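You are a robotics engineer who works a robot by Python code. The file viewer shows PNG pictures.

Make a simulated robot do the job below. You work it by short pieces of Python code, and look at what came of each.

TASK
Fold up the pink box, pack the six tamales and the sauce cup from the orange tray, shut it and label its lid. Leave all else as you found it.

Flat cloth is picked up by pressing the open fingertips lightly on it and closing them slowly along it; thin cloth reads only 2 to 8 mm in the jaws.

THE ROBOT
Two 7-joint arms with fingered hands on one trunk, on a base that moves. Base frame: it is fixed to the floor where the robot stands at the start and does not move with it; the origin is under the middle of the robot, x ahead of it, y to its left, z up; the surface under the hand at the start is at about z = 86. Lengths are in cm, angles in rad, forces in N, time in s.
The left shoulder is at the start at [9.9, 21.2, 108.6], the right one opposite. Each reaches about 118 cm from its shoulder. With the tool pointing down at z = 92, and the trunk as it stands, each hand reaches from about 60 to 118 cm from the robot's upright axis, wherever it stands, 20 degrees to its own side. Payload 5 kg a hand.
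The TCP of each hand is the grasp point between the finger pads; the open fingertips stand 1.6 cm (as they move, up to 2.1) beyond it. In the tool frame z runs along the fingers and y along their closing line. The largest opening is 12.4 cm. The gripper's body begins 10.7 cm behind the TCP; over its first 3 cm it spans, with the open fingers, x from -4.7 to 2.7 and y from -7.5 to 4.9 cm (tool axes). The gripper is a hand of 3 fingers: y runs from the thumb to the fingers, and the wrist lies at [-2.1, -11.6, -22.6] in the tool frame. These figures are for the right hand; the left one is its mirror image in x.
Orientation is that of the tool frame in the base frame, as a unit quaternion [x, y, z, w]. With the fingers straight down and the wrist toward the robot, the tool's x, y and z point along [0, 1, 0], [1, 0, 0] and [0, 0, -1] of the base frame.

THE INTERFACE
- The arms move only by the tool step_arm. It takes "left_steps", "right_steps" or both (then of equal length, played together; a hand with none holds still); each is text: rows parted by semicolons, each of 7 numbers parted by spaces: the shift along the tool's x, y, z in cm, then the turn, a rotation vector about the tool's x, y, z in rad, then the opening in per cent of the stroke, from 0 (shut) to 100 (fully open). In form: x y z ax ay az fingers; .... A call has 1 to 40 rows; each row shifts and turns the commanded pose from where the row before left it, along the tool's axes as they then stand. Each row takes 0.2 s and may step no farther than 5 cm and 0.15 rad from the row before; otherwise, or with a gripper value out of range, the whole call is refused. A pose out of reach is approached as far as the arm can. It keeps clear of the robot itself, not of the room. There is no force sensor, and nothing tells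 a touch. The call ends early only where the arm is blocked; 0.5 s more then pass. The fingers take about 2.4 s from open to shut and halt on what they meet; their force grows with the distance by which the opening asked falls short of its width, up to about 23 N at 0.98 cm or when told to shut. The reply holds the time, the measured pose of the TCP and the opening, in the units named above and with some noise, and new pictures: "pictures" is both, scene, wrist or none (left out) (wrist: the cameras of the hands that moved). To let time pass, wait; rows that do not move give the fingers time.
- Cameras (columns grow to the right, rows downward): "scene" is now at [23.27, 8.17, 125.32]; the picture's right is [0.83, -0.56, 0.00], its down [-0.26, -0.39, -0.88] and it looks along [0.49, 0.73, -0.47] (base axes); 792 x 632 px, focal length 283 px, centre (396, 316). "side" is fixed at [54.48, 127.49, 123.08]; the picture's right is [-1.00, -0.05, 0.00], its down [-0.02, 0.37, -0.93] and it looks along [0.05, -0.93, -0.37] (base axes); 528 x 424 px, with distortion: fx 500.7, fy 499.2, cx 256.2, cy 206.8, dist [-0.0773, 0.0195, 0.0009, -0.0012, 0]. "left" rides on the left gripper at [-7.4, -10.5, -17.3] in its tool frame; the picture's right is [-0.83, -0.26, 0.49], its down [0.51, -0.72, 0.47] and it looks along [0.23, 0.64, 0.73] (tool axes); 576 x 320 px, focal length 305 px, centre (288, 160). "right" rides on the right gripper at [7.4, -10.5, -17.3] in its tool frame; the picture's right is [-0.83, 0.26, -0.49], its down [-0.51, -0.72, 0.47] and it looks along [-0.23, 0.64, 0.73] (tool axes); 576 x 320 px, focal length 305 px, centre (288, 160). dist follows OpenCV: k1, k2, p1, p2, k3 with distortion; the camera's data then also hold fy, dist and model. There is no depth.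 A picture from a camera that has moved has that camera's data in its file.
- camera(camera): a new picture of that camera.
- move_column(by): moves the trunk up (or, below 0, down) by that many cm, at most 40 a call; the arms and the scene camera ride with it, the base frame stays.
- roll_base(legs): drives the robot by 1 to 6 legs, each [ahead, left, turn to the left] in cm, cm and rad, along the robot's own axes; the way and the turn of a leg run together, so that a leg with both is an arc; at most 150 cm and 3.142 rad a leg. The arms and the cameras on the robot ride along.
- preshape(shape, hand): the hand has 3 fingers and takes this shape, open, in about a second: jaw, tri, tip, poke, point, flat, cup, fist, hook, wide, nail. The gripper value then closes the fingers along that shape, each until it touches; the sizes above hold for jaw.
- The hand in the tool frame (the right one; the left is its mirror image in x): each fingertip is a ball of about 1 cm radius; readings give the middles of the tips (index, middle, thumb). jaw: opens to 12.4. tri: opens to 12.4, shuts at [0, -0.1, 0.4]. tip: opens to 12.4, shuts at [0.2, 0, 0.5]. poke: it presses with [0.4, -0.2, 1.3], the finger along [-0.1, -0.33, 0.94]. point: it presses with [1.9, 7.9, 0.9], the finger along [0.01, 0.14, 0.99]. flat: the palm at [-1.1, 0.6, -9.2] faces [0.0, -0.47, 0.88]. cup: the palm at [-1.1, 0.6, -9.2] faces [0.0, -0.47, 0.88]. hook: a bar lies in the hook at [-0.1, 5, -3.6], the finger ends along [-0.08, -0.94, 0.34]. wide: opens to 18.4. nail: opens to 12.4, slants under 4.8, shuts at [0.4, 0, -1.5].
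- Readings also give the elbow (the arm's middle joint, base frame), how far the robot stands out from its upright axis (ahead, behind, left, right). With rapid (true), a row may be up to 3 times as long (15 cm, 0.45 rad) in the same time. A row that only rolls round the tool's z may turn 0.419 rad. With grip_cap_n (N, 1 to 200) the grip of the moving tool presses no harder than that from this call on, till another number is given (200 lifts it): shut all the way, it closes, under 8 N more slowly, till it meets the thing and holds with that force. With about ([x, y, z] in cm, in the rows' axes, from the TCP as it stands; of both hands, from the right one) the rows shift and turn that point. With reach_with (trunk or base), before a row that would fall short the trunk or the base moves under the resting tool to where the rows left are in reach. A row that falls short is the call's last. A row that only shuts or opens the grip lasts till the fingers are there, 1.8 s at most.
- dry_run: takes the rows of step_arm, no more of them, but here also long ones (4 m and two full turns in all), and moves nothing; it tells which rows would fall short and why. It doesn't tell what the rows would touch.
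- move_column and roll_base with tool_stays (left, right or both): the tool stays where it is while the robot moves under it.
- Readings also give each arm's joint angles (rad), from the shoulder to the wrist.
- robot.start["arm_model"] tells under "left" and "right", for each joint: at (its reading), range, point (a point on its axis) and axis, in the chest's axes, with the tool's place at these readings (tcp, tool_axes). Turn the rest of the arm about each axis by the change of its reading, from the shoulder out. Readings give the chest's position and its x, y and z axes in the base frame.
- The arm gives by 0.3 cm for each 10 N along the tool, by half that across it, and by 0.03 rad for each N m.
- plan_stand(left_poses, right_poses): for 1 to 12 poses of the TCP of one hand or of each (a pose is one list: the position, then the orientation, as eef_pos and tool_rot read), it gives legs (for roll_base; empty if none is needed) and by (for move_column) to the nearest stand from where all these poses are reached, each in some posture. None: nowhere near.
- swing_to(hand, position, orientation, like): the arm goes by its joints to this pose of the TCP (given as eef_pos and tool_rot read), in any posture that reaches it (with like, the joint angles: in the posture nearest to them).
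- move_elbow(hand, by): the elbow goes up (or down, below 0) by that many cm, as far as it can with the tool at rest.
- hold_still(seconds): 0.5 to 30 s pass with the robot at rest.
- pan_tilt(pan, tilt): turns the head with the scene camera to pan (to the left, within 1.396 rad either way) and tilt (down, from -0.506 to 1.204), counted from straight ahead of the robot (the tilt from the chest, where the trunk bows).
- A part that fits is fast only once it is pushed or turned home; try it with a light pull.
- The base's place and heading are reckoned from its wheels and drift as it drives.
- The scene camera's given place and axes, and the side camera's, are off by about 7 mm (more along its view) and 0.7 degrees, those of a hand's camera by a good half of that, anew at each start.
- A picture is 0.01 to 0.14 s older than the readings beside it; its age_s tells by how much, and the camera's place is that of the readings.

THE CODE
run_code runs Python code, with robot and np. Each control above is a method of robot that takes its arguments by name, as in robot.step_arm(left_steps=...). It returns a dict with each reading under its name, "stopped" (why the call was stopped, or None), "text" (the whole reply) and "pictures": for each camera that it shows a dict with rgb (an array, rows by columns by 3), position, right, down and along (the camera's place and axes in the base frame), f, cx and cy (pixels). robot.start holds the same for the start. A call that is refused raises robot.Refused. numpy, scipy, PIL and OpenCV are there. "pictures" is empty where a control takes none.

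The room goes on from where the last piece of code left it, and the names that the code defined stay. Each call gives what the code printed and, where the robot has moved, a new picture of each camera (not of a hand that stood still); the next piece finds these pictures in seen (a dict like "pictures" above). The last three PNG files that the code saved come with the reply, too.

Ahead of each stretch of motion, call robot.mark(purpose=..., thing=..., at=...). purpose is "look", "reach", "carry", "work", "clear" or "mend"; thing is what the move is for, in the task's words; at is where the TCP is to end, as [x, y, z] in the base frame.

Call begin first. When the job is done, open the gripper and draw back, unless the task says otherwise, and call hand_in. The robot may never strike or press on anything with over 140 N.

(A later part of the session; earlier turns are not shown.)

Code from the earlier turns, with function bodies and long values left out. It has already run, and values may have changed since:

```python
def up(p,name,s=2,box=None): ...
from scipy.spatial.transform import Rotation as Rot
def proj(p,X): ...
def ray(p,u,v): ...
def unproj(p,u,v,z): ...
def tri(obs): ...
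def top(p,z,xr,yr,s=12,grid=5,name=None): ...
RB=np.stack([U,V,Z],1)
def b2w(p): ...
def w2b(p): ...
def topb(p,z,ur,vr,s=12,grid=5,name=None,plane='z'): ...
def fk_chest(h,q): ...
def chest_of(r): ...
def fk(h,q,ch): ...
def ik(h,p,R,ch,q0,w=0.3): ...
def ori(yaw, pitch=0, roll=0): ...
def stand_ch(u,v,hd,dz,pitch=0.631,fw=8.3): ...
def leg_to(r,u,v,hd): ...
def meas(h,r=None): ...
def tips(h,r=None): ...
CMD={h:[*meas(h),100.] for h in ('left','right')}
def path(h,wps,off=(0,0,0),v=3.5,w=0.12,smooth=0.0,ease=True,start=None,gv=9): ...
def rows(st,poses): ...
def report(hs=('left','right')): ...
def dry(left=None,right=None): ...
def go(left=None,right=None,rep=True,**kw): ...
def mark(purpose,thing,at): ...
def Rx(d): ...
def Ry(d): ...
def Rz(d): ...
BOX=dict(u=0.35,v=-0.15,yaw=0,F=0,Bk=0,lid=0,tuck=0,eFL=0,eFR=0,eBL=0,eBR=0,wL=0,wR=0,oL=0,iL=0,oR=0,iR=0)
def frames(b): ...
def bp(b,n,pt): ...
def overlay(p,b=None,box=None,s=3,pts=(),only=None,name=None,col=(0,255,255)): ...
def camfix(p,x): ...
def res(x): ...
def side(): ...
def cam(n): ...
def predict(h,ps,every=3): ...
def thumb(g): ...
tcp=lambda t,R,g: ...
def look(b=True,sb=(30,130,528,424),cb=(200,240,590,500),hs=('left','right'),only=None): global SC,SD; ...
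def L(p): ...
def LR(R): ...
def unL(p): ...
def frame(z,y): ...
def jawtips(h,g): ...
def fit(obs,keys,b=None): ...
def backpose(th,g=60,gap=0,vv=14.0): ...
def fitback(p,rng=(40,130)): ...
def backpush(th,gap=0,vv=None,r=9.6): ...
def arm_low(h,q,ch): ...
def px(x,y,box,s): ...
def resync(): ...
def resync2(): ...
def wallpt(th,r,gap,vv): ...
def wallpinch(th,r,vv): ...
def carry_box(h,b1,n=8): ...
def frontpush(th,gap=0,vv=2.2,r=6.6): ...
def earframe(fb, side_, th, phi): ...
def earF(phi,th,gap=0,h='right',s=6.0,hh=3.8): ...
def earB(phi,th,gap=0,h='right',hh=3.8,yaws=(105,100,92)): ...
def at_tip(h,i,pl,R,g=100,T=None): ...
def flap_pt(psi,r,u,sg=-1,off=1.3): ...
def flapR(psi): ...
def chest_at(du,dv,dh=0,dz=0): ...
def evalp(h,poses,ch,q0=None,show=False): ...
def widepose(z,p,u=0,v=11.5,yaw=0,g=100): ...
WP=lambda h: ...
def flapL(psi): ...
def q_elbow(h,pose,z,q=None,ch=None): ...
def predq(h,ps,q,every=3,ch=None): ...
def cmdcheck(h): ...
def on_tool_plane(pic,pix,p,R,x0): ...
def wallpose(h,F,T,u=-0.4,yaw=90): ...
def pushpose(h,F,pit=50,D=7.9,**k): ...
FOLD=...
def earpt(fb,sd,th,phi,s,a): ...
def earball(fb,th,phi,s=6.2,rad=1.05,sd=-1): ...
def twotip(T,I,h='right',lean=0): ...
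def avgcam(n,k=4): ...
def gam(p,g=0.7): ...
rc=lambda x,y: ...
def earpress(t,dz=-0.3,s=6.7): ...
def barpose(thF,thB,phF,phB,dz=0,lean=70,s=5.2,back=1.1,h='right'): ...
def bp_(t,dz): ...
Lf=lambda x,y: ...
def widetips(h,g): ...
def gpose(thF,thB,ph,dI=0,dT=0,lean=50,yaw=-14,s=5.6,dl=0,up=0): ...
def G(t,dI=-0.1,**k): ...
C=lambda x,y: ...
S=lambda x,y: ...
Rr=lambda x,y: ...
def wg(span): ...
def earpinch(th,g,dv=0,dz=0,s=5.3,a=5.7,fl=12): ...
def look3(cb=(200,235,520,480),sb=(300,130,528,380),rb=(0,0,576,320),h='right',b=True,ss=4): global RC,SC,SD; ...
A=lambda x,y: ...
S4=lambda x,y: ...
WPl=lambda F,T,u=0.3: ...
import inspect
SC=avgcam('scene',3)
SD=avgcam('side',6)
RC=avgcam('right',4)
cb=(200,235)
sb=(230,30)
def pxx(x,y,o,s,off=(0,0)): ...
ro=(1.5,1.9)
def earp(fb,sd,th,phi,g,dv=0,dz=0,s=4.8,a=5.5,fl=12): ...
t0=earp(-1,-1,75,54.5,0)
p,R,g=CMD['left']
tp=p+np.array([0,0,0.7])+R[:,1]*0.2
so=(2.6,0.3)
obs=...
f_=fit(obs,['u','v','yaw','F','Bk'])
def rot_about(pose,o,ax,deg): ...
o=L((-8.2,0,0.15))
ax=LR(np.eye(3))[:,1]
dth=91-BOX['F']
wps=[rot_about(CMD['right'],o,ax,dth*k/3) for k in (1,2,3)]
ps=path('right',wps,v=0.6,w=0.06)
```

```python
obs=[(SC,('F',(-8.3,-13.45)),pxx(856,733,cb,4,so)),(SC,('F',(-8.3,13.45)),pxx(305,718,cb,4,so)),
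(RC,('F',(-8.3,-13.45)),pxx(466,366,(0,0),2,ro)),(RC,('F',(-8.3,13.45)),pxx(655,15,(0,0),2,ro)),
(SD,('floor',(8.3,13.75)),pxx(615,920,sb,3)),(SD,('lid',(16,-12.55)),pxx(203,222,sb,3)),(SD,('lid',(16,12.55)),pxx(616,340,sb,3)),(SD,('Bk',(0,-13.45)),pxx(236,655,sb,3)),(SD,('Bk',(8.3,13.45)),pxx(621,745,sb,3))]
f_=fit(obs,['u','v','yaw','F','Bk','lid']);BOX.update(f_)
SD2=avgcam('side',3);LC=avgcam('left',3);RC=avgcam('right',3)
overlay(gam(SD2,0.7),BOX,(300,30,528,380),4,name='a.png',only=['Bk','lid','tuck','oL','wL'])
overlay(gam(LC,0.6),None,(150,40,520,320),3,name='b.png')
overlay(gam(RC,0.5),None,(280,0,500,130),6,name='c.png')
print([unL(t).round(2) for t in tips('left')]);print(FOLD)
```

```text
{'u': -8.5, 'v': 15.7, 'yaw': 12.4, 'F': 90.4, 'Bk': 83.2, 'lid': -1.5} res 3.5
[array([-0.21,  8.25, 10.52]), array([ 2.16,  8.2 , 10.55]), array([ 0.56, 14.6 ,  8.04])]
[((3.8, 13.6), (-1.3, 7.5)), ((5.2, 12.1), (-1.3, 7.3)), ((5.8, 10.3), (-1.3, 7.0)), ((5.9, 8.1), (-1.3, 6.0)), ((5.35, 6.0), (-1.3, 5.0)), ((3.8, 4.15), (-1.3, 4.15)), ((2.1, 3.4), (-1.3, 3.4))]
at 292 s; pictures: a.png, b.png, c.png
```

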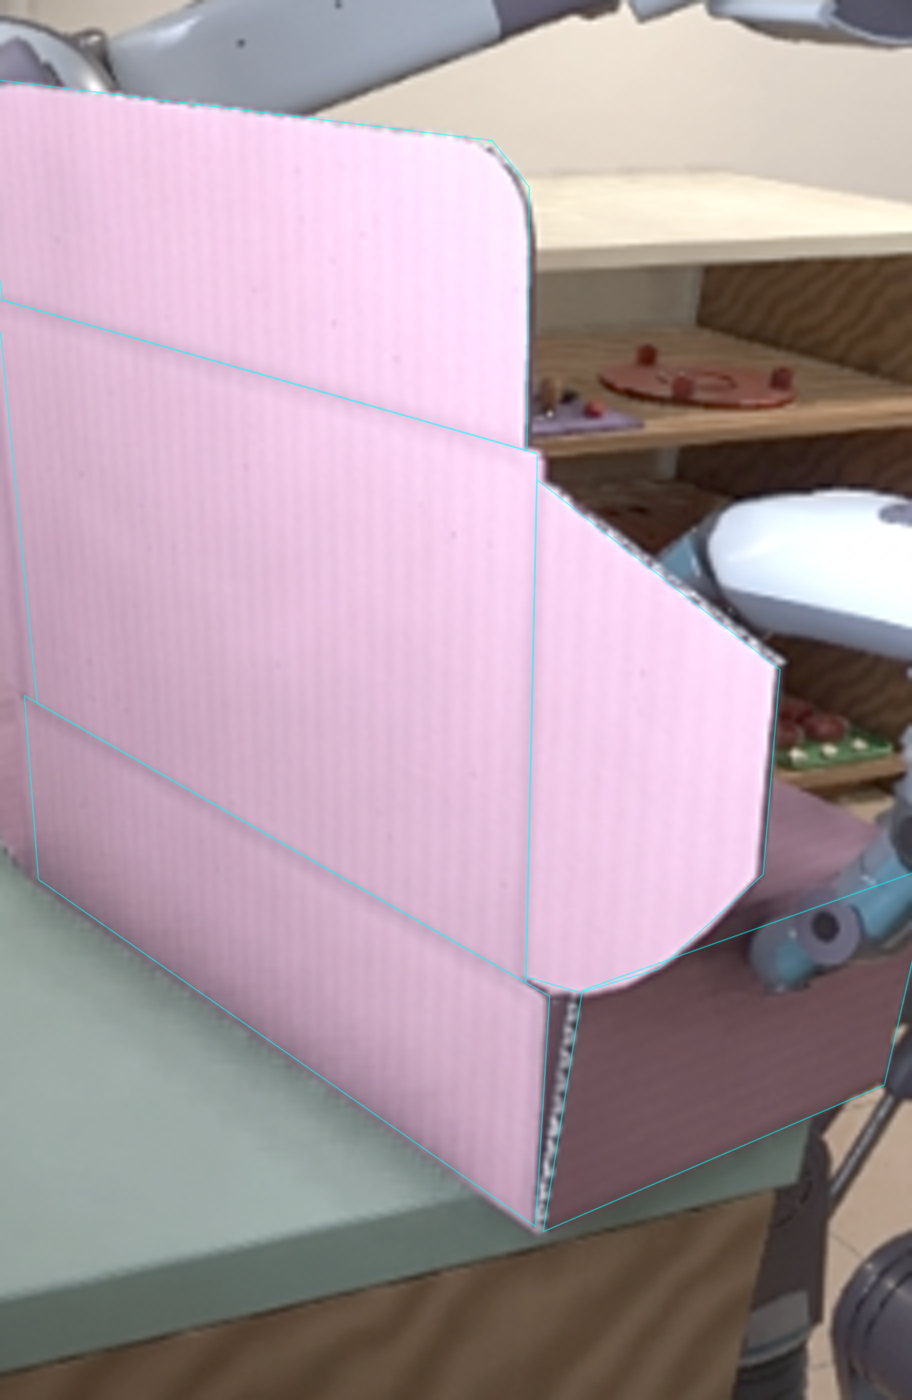

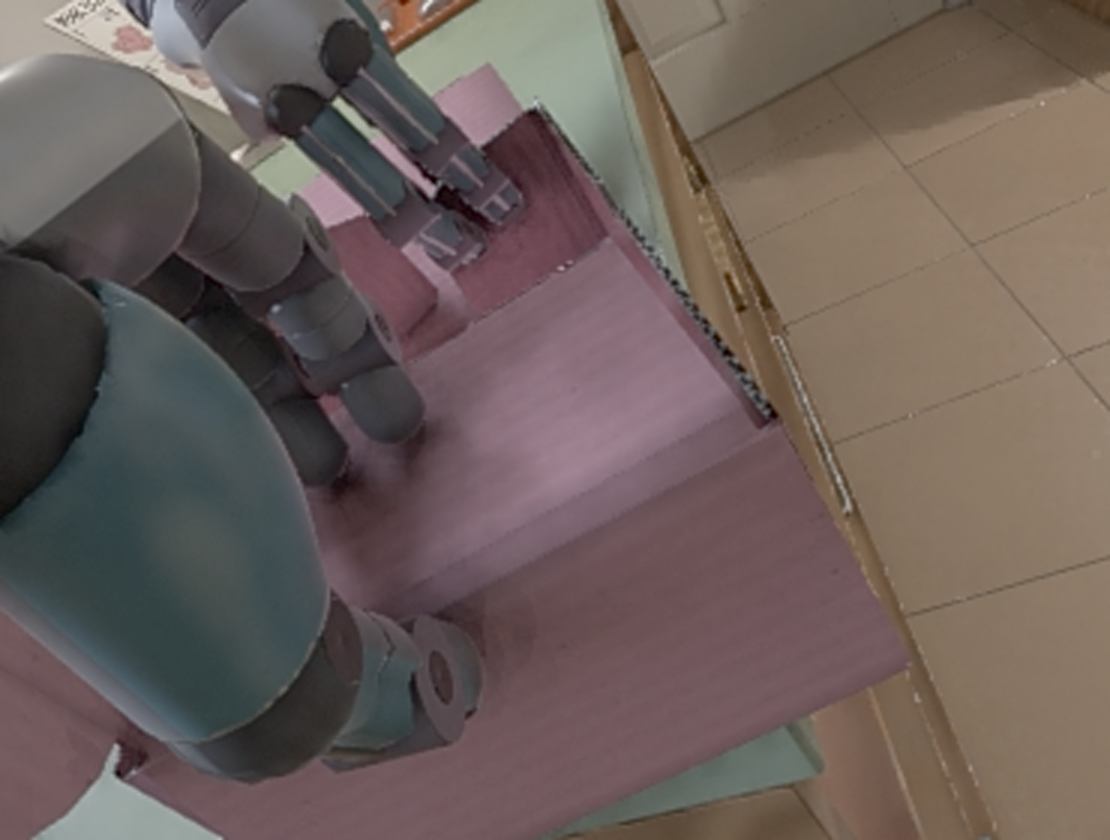

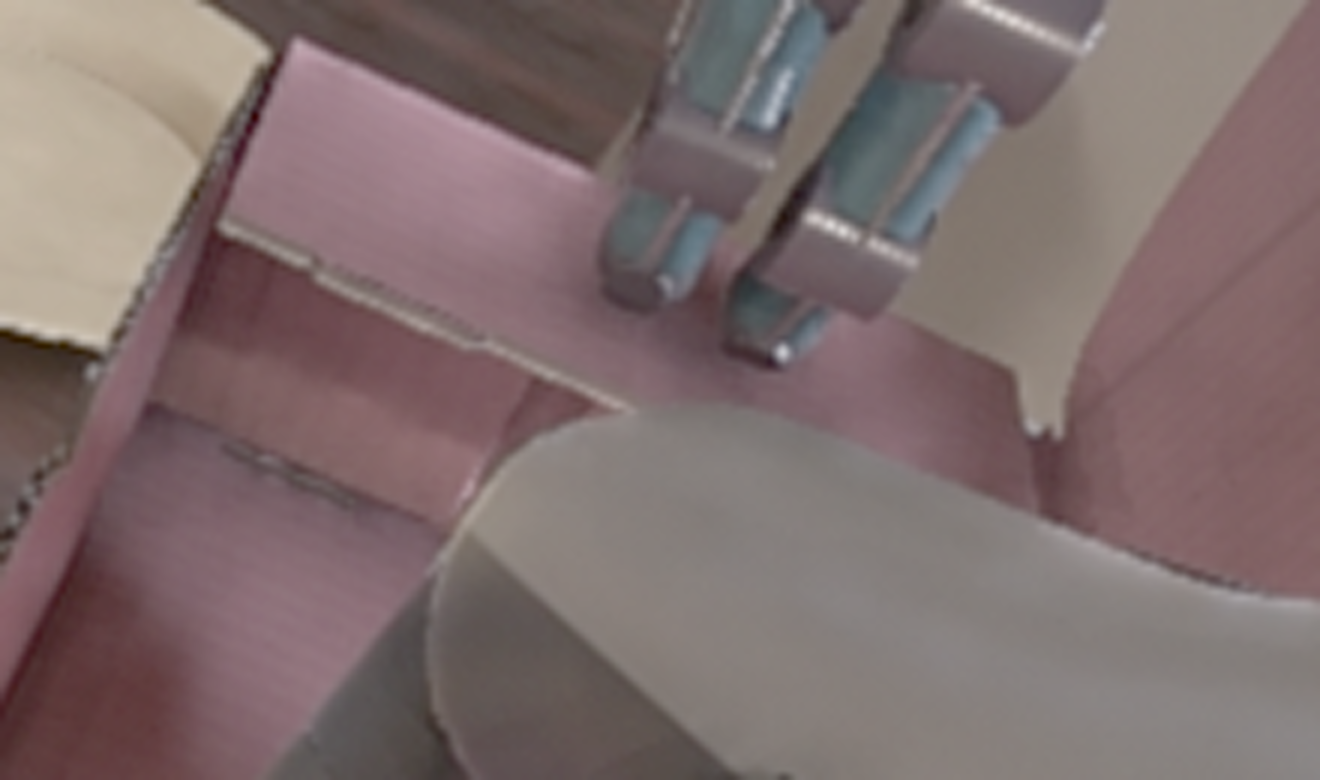

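```python
p,R,g=CMD['left'];print([unL(p+R@t).round(2) for t in jawtips('left',g)])
dT=-0.85
W1=lambda F,T:WPl((F[0]+0.3,F[1]),T,u=0.3)
mark('work','pink box: left inner wall down',W1((2.1,3.4),(dT,3.4))[0])
go(left=path('left',[W1((5.8,9.3),(dT,7.1)),W1((5.9,8.1),(dT,6.3))],v=0.7,w=0.07,gv=5))
e=meas('left')[0]-CMD['left'][0]
if e[2]<0.3:
    go(left=path('left',[W1((5.7,7.0),(dT,5.6)),W1((5.35,6.0),(dT,5.0))],v=0.7,w=0.07,gv=5))
report(('right',))
BOX.update(iL=135,eFL=90,eBL=90)
look3(sb=(230,30,528,380),ss=3)
print([unL(t).round(2) for t in tips('left')])
```

```text
[array([-0.57,  8.14, 10.5 ]), array([ 1.8 ,  8.12, 10.5 ]), array([ 0.31, 14.55,  7.96])]
left tcp [-10.33  26.84   7.65] err [0.24 0.15 0.  ] rot err [-0.1  -0.05 -0.06] w 5.34 elbow [-53.  56.  16.] q [ 0.39  0.99  0.05  2.01  1.79 -1.33 -0.99]
   tips [[-10.4, 23.22, 8.03], [-8.17, 23.54, 8.12], [-11.18, 30.39, 6.41]]
left tcp [-10.52  27.32   5.89] err [ 0.1   0.4  -0.06] rot err [ 0.04 -0.06 -0.07] w 4.21 elbow [-53.  56.  17.] q [ 0.42  1.01 -0.01  2.02  1.71 -1.34 -0.95]
   tips [[-10.75, 24.25, 5.88], [-8.37, 24.67, 6.04], [-11.11, 30.19, 5.14]]
right tcp [-8.93  2.2   5.69] err [ 0.12 -0.05  0.04] rot err [-0.04  0.27 -0.06] w 0.0 elbow [-17. -47.  24.] q [ 1.5   0.51 -1.31  1.79  1.74 -1.26 -0.59]
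   tips [[-10.09, 2.25, 5.41], [-7.7, 3.24, 4.83], [-8.73, 1.0, 5.37]]
[array([-0.4 ,  8.8 ,  5.88]), array([2.01, 8.7 , 6.04]), array([ 0.52, 14.67,  5.14])]
at 295 s; pictures: scene, left, side, a.png, b.png, c.png
```

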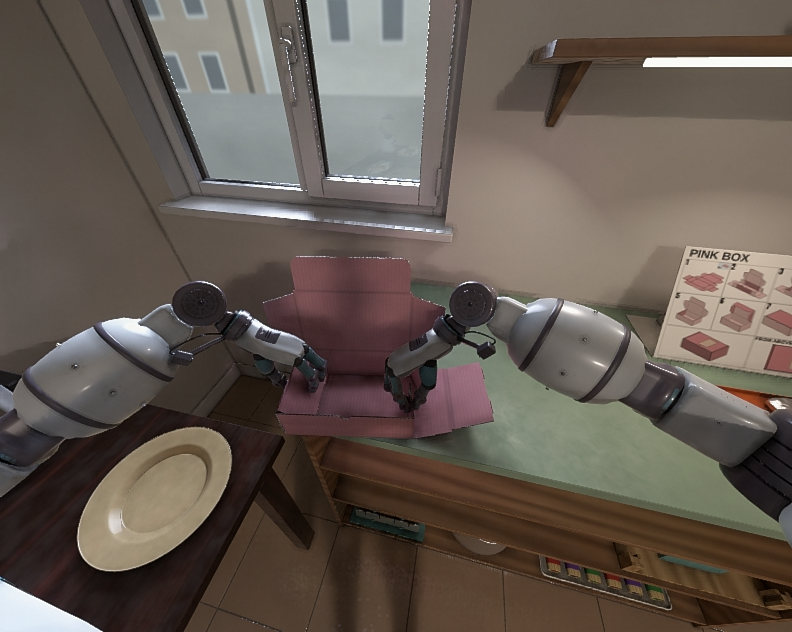

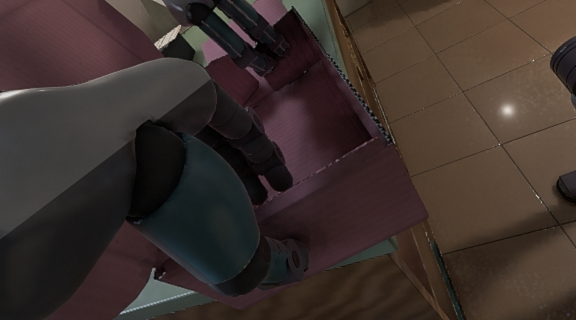

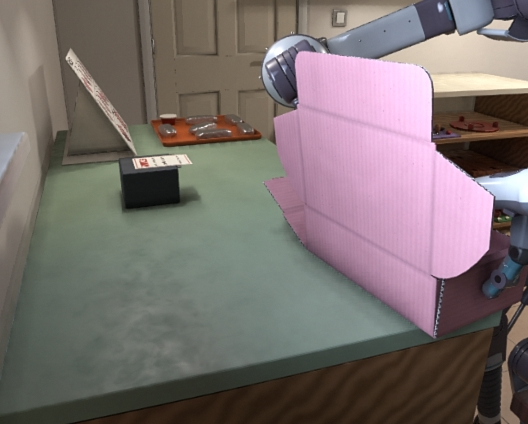

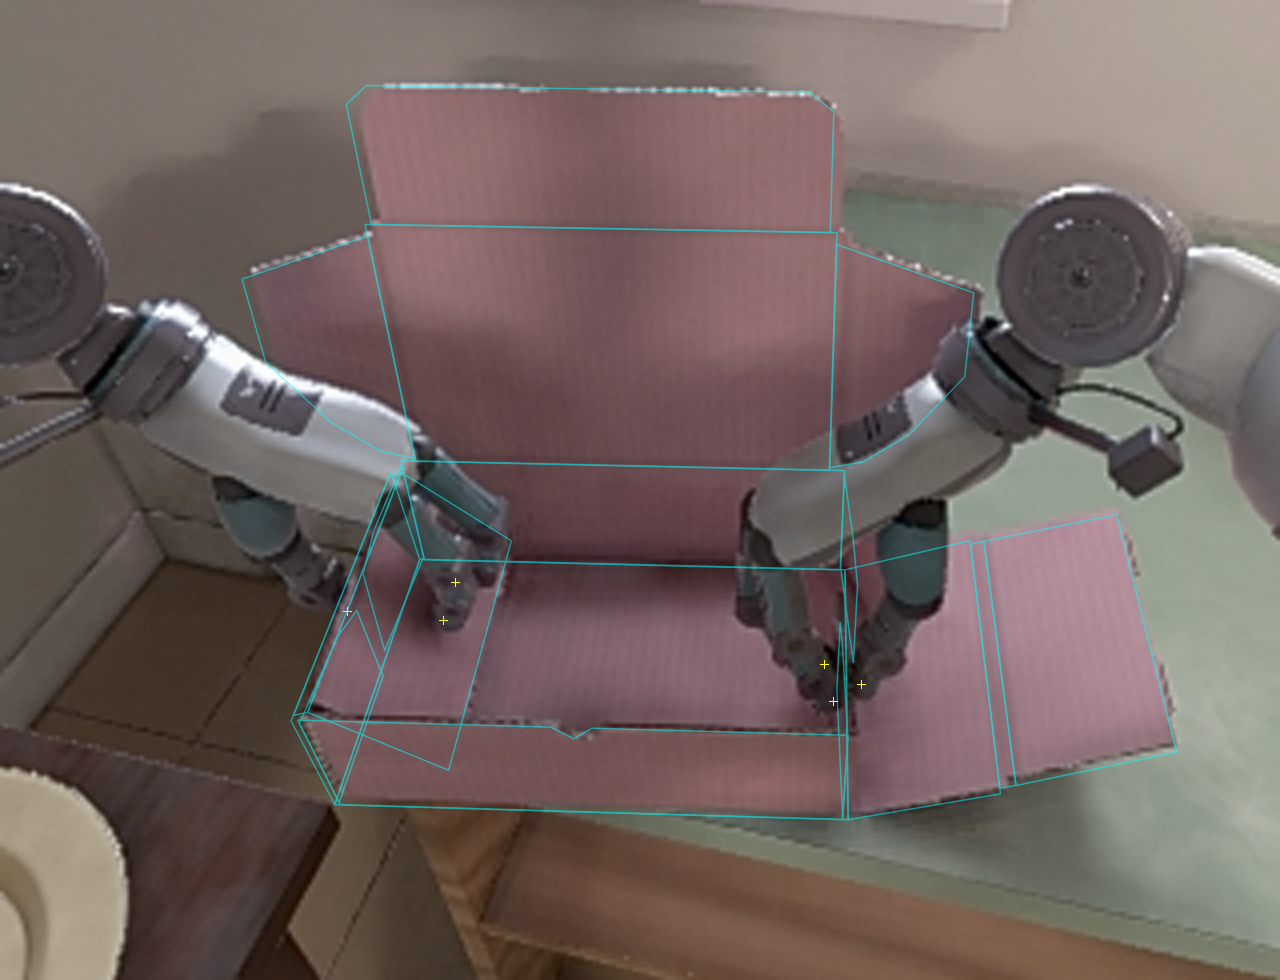

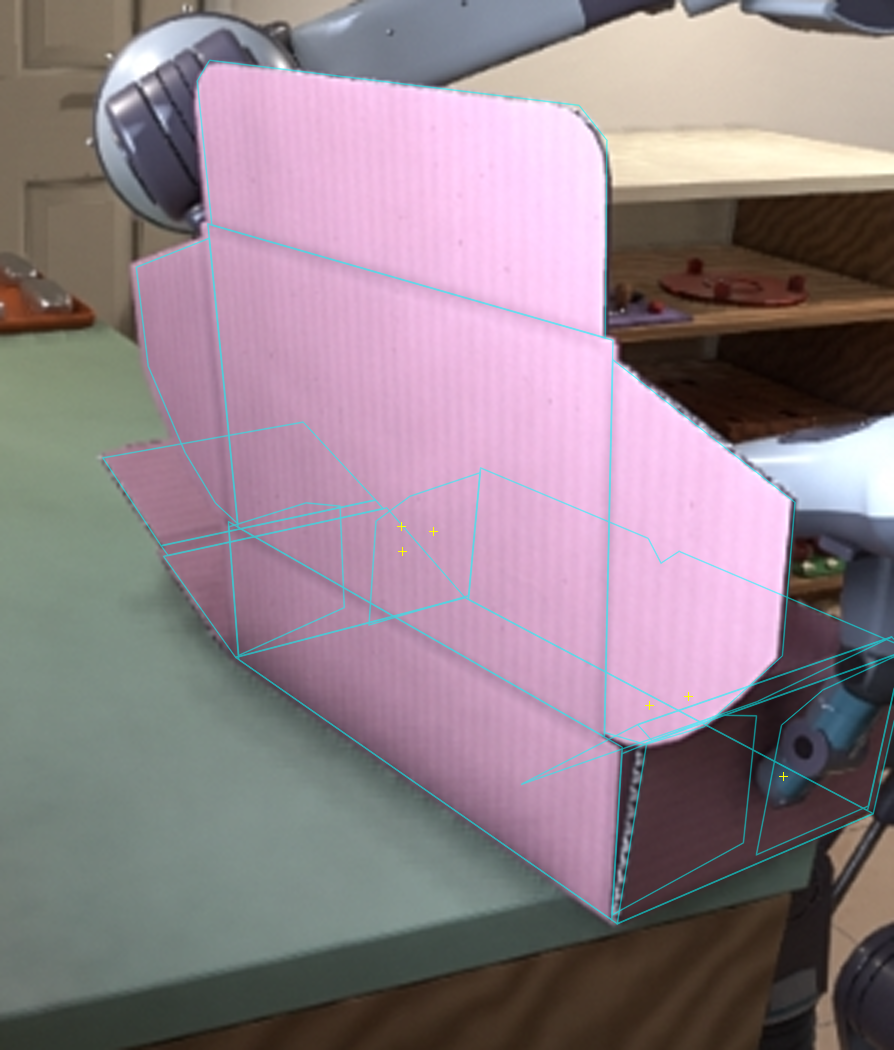

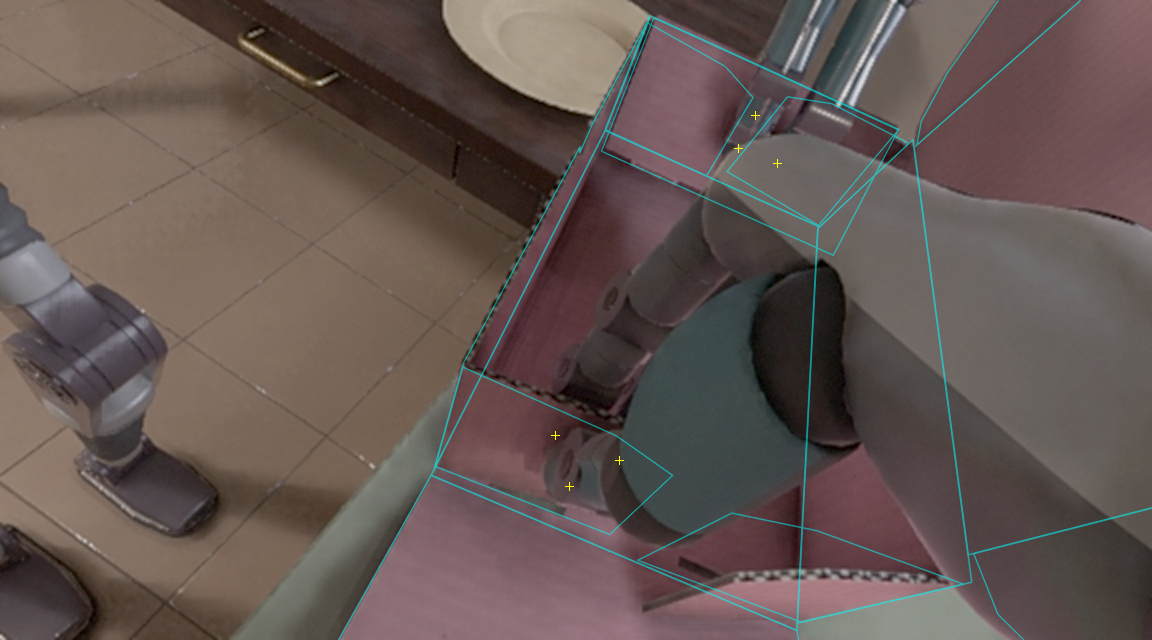

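```python
last=W1((1.95,3.2),(dT,3.2))
go(left=path('left',[W1((4.7,5.0),(dT,4.6)),W1((3.8,4.15),(dT,4.15)),W1((2.9,3.55),(dT,3.55)),last],v=0.7,w=0.07,gv=5))
print([unL(t).round(2) for t in tips('left')])
go(left=[[last[0],last[1],0],[last[0],last[1],0]]);report(('right',))
BOX.update(iL=180)
look3(sb=(230,30,528,380),ss=3)
print([unL(t).round(2) for t in tips('left')])
```

```text
left tcp [-10.88  28.46   4.04] err [ 0.09 -0.05  0.39] rot err [-0.59 -0.2  -0.06] w 3.6 elbow [-52.  57.  19.] q [ 0.46  1.05 -0.09  2.04  1.6  -1.36 -0.89]
   tips [[-11.12, 25.42, 3.61], [-8.68, 25.75, 3.57], [-11.37, 30.89, 3.73]]
[array([-0.5 , 10.02,  3.61]), array([1.95, 9.81, 3.57]), array([ 0.42, 15.41,  3.73])]
left tcp [-10.88  28.47   4.03] err [ 0.09 -0.04  0.38] rot err [-0.46 -0.09 -0.06] w 3.6 elbow [-52.  57.  19.] q [ 0.46  1.05 -0.09  2.04  1.6  -1.36 -0.89]
   tips [[-11.11, 25.43, 3.59], [-8.68, 25.76, 3.55], [-11.36, 30.9, 3.73]]
right tcp [-8.91  2.19  5.74] err [ 0.14 -0.06  0.09] rot err [ 0.17  0.24 -0.23] w 0.0 elbow [-17. -47.  24.] q [ 1.5   0.51 -1.31  1.79  1.74 -1.26 -0.59]
   tips [[-10.05, 2.56, 5.42], [-7.68, 3.11, 4.95], [-8.7, 1.03, 5.46]]
[array([-0.5 , 10.03,  3.59]), array([1.95, 9.82, 3.55]), array([ 0.43, 15.42,  3.73])]
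at 298 s; pictures: scene, left, side, a.png, b.png, c.png
```

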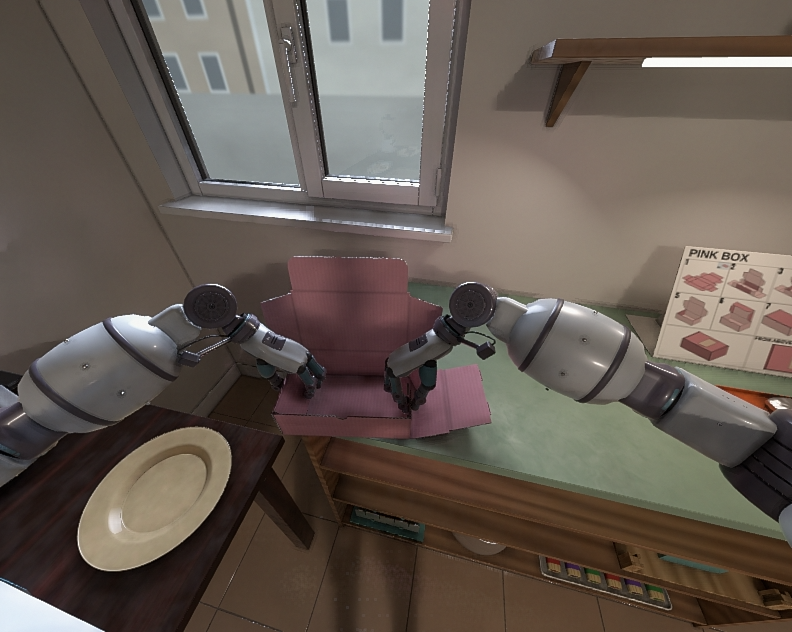

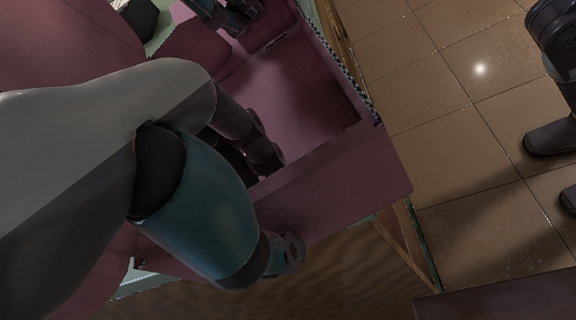

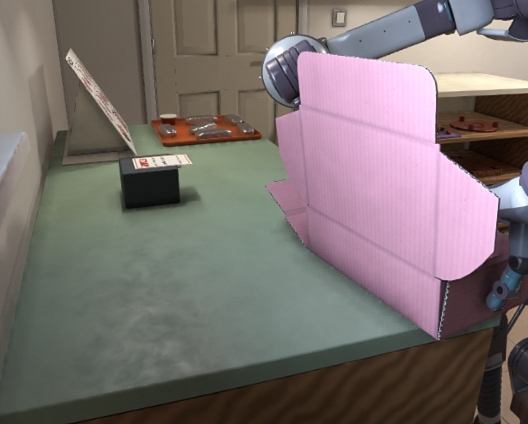

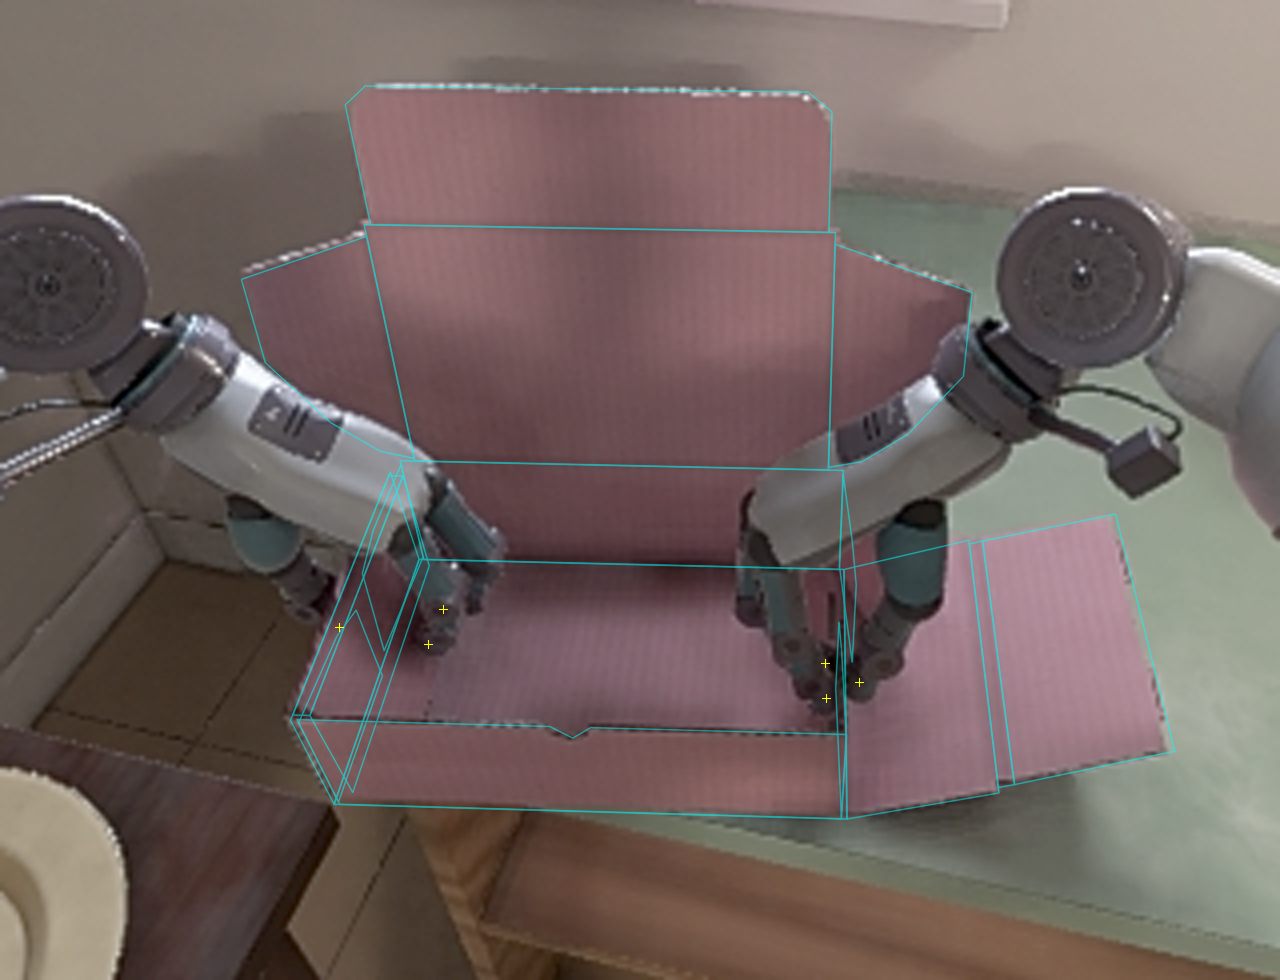

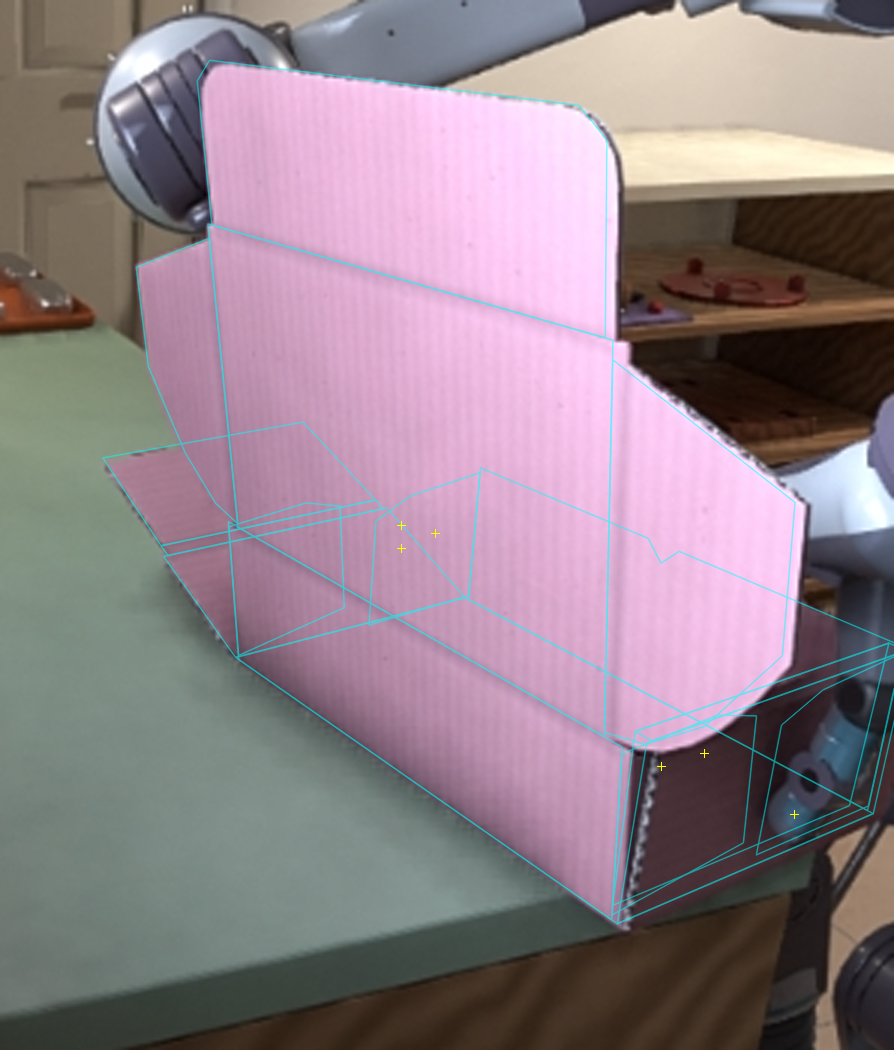

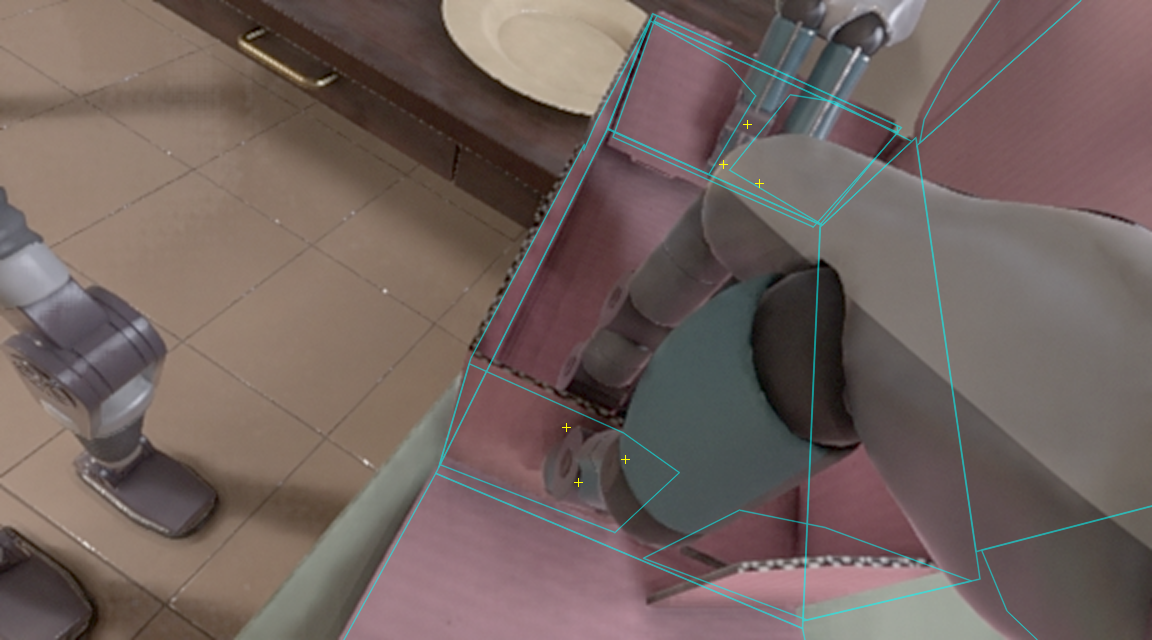

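```python
SC=avgcam('scene',6);RC=avgcam('right',6);LC=avgcam('left',6);SD=avgcam('side',3)
obs=[(SC,('F',(-8.3,-13.45)),pxx(845,733,cb,4,so)),(SC,('F',(-8.3,13.45)),pxx(295,718,cb,4,so)),
(SD,('floor',(8.3,13.75)),pxx(626,930,sb,3)),(SD,('lid',(16,-12.55)),pxx(207,224,sb,3)),(SD,('lid',(16,12.55)),pxx(629,343,sb,3)),(SD,('Bk',(0,-13.45)),pxx(240,660,sb,3)),(SD,('Bk',(8.3,13.45)),pxx(634,752,sb,3))]
f_=fit(obs,['u','v','yaw','F','Bk','lid']);BOX.update(f_);BOX['iL']=155
overlay(gam(SC,0.6),None,(265,340,345,440),12,name='a.png')
overlay(gam(RC,0.5),None,(280,0,460,120),7,name='b.png')
overlay(gam(LC,0.5),None,(100,60,440,320),4,name='c.png')
print([unL(t).round(2) for t in tips('left')])
```

```text
{'u': -8.5, 'v': 16.2, 'yaw': 12.9, 'F': 90.3, 'Bk': 83.4, 'lid': -1.8} res 1.3
[array([-0.51,  9.54,  3.59]), array([1.94, 9.32, 3.55]), array([ 0.47, 14.93,  3.73])]
at 298 s; pictures: a.png, b.png, c.png
```

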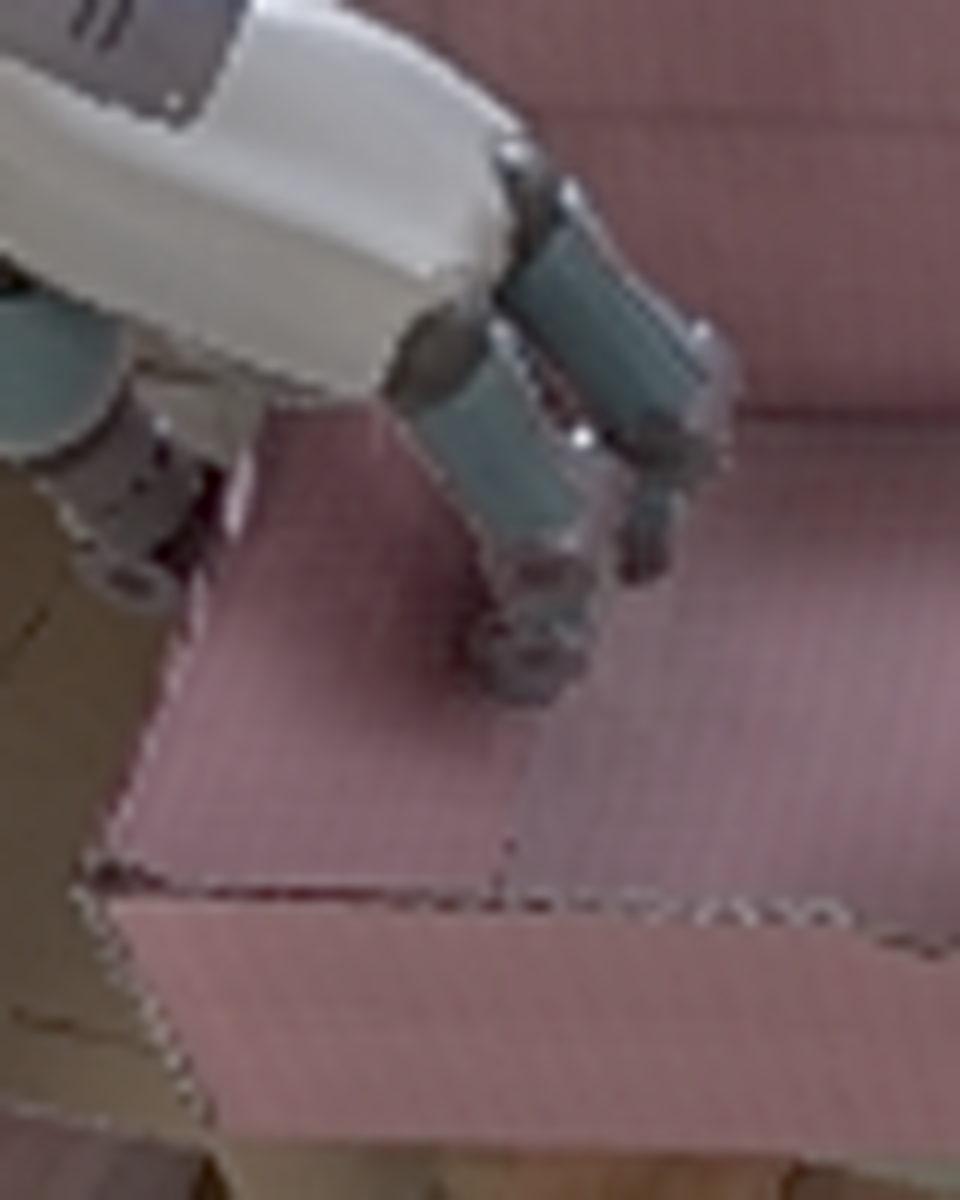

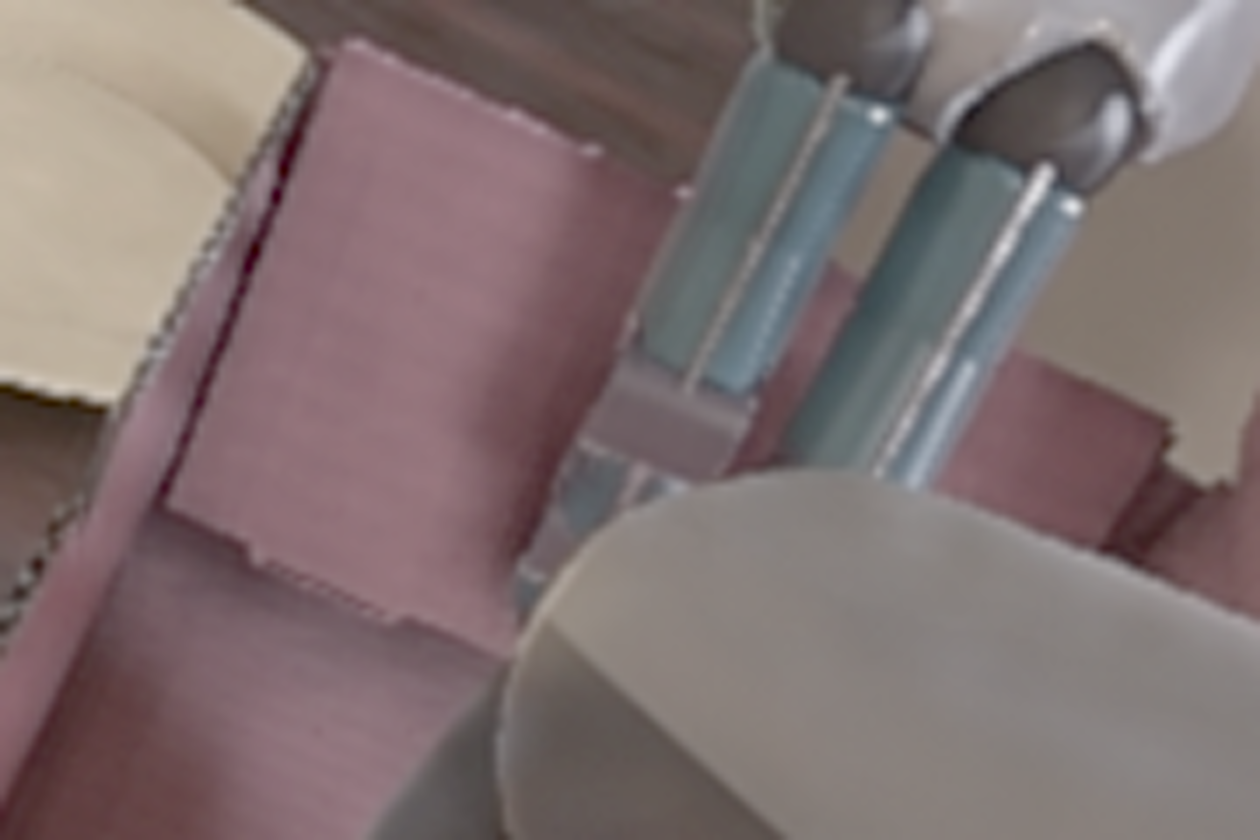

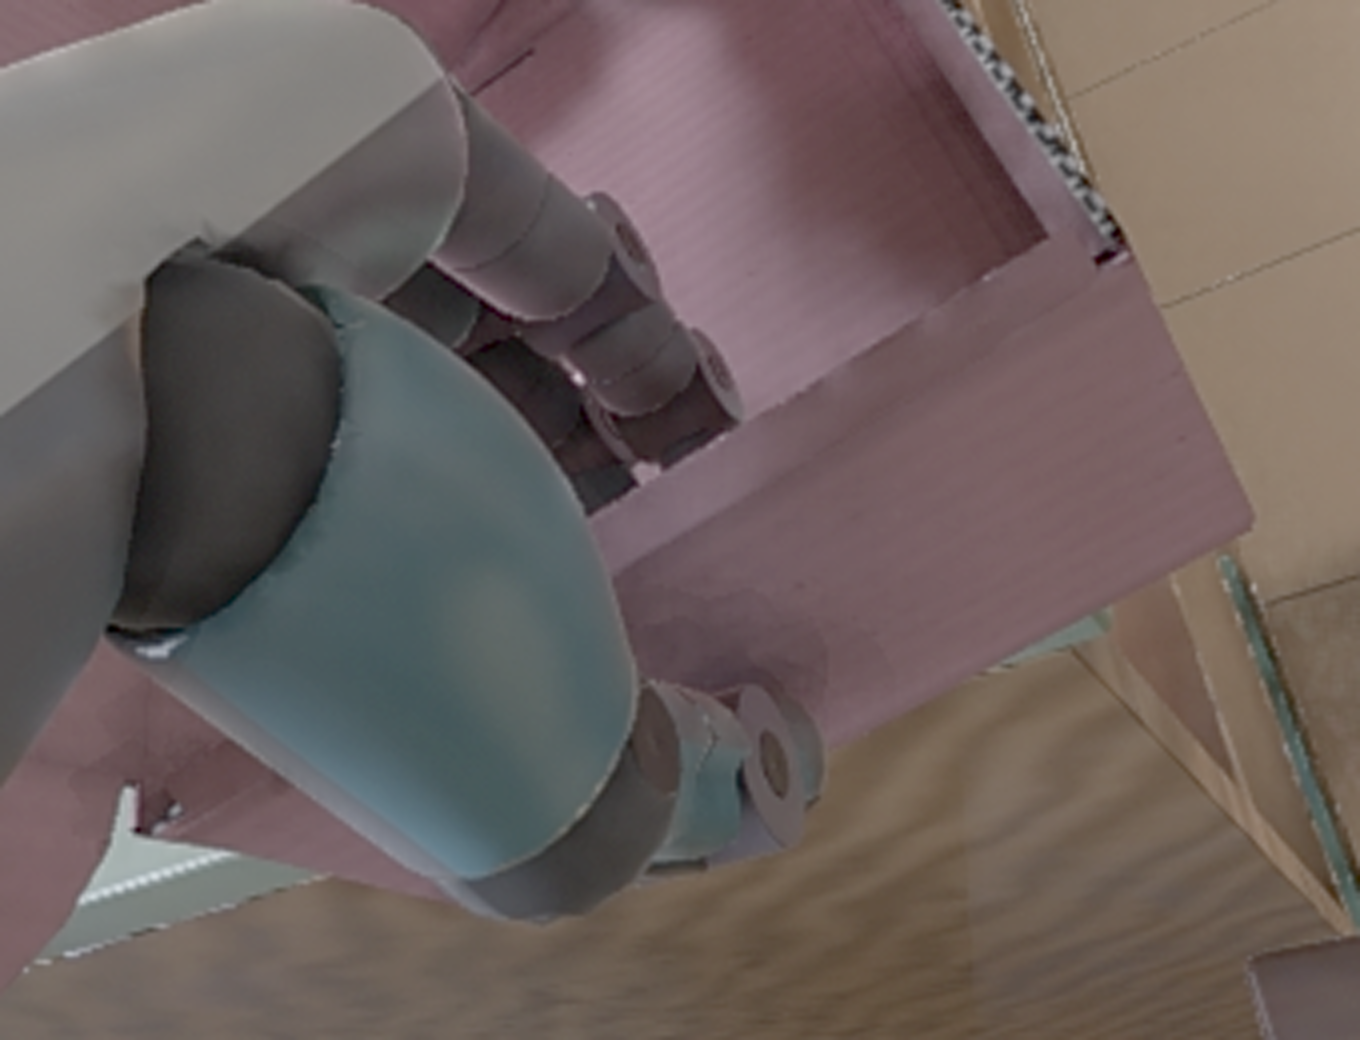

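```python
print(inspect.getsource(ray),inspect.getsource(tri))
def rayL(p,q):
    o,d=ray(p,q);return unL(w2b(o)),(RB.T@d)@Rz(BOX['yaw'])
def vz_line(p,q):
    o,d=rayL(p,q);return o,d
def inter(a,b):
    (o1,d1),(o2,d2)=a,b
    t=np.linalg.solve(np.c_[d1[1:],-d2[1:]],o2[1:]-o1[1:]);P1=o1+t[0]*d1;P2=o2+t[1]*d2
    return 'd %.2f z %.2f  (u %.1f / %.1f)'%(13.75-P1[1],P1[2],P1[0],P2[0])
rc=lambda x,y:rayL(RC,pxx(x,y,(280,0),7,ro))
sc=lambda x,y,o=so:rayL(SC,pxx(x,y,(265,340),12,o))
lc=lambda x,y:rayL(LC,pxx(x,y,(100,60),4,(6,7)))
print('bottom edge',inter(rc(168,503),sc(505,890)),inter(rc(500,658),sc(545,720)))
print('hinge2',inter(rc(345,45),lc(1047,237)),inter(rc(1165,415),lc(600,513)))
print('hinge2 sc',inter(rc(345,45),sc(125,840)))
print('outer wall top',inter(lc(1128,262),sc(85,880)),'outer wall bottom',inter(lc(1252,525),sc(215,1135)))
```

```text
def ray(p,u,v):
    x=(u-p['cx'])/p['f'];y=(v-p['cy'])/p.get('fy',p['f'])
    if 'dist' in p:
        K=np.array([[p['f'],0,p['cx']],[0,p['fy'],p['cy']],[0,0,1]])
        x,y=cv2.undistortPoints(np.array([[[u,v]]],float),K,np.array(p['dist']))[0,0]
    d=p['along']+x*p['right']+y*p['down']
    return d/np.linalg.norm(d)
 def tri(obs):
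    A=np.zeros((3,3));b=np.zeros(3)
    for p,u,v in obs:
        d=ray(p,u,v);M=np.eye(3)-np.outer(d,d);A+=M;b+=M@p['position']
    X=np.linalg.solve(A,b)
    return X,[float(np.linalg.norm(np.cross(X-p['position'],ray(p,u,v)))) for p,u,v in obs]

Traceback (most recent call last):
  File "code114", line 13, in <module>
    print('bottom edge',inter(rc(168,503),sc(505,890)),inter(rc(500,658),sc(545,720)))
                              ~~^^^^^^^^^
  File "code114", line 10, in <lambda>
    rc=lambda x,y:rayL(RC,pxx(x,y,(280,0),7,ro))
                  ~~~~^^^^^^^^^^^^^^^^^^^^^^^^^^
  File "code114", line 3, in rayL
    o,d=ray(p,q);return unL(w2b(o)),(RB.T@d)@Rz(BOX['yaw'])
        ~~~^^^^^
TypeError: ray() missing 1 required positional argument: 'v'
at 298 s; pictures: none, as the robot has not moved
```

```python
def rayL(p,q):
    d=ray(p,*q);return unL(w2b(p['position'])),(RB.T@d)@Rz(BOX['yaw'])
print('bottom edge',inter(rc(168,503),sc(505,890)),inter(rc(500,658),sc(545,720)))
print('hinge2',inter(rc(345,45),lc(1047,237)),inter(rc(1165,415),lc(600,513)))
print('hinge2 sc',inter(rc(345,45),sc(125,840)))
print('outer wall top',inter(lc(1128,262),sc(85,880)),'outer wall bottom',inter(lc(1252,525),sc(215,1135)))
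print('tab',inter(rc(255,562),sc(520,835)))
print('front wall top-left',inter(rc(318,58),lc(1120,243)))
```

```text
bottom edge d 4.08 z 1.70  (u -7.9 / -3.8) d 3.73 z 1.31  (u -1.1 / 0.1)
hinge2 d 1.82 z 9.33  (u -8.0 / -7.4) d 1.85 z 9.37  (u 6.7 / -0.2)
hinge2 sc d 0.14 z 8.64  (u -8.1 / -7.1)
outer wall top d 0.35 z 9.82  (u -8.0 / -8.6) outer wall bottom d 0.52 z 2.25  (u -7.9 / -8.9)
tab d 3.85 z 1.15  (u -6.0 / -2.3)
front wall top-left d 1.51 z 8.84  (u -8.4 / -8.1)
at 298 s; pictures: none, as the robot has not moved
```

```python
obs=[(RC,('eBR',(0.25,-7.7)),pxx(648,602,(0,0),2,ro)),(RC,('eBR',(6.6,-7.7)),pxx(742,565,(0,0),2,ro))]
BOX.update(fit(obs,['eBR']))
p,R,g=CMD['left'];inw=LR(np.eye(3))[:,1]*-1
tp=p+inw*0.3+[0,0,-0.1]
mark('work','pink box: left wall held against the ears',tp)
go(left=path('left',[(tp,R,0)],v=0.2,ease=False))
p,R,g=CMD['right']
mark('clear','pink box: front right ear',p)
go(right=[[p,R,12],[p,R,24],[p,R,24],[p,R,24]]);report(('left',))
look3(sb=(230,30,528,380),ss=3)
```

```text
{'eBR': 71.1} res 5.8
left tcp [-10.8   28.29   3.84] err [0.11 0.08 0.29] rot err [-0.36 -0.21 -0.06] w 3.72 elbow [-51.  57.  19.] q [ 0.47  1.05 -0.1   2.04  1.59 -1.36 -0.89]
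   tips [[-11.01, 25.35, 3.35], [-8.57, 25.81, 3.25], [-11.34, 30.73, 3.5]]
right tcp [-9.21  2.23  5.63] err [-0.17 -0.02 -0.02] rot err [ 0.18  0.14 -0.08] w 4.31 elbow [-18. -47.  24.] q [ 1.5   0.52 -1.31  1.8   1.73 -1.26 -0.59]
   tips [[-10.84, 5.02, 5.34], [-8.76, 5.6, 4.69], [-8.47, -1.03, 5.18]]
left tcp [-10.78  28.3    3.76] err [0.13 0.08 0.21] rot err [-0.11  0.01 -0.06] w 3.27 elbow [-51.  57.  18.] q [ 0.47  1.05 -0.1   2.04  1.59 -1.36 -0.89]
   tips [[-10.95, 25.71, 3.36], [-8.82, 26.04, 3.24], [-11.2, 30.48, 3.61]]
at 302 s; pictures: scene, right, left, side, a.png, b.png, c.png
```

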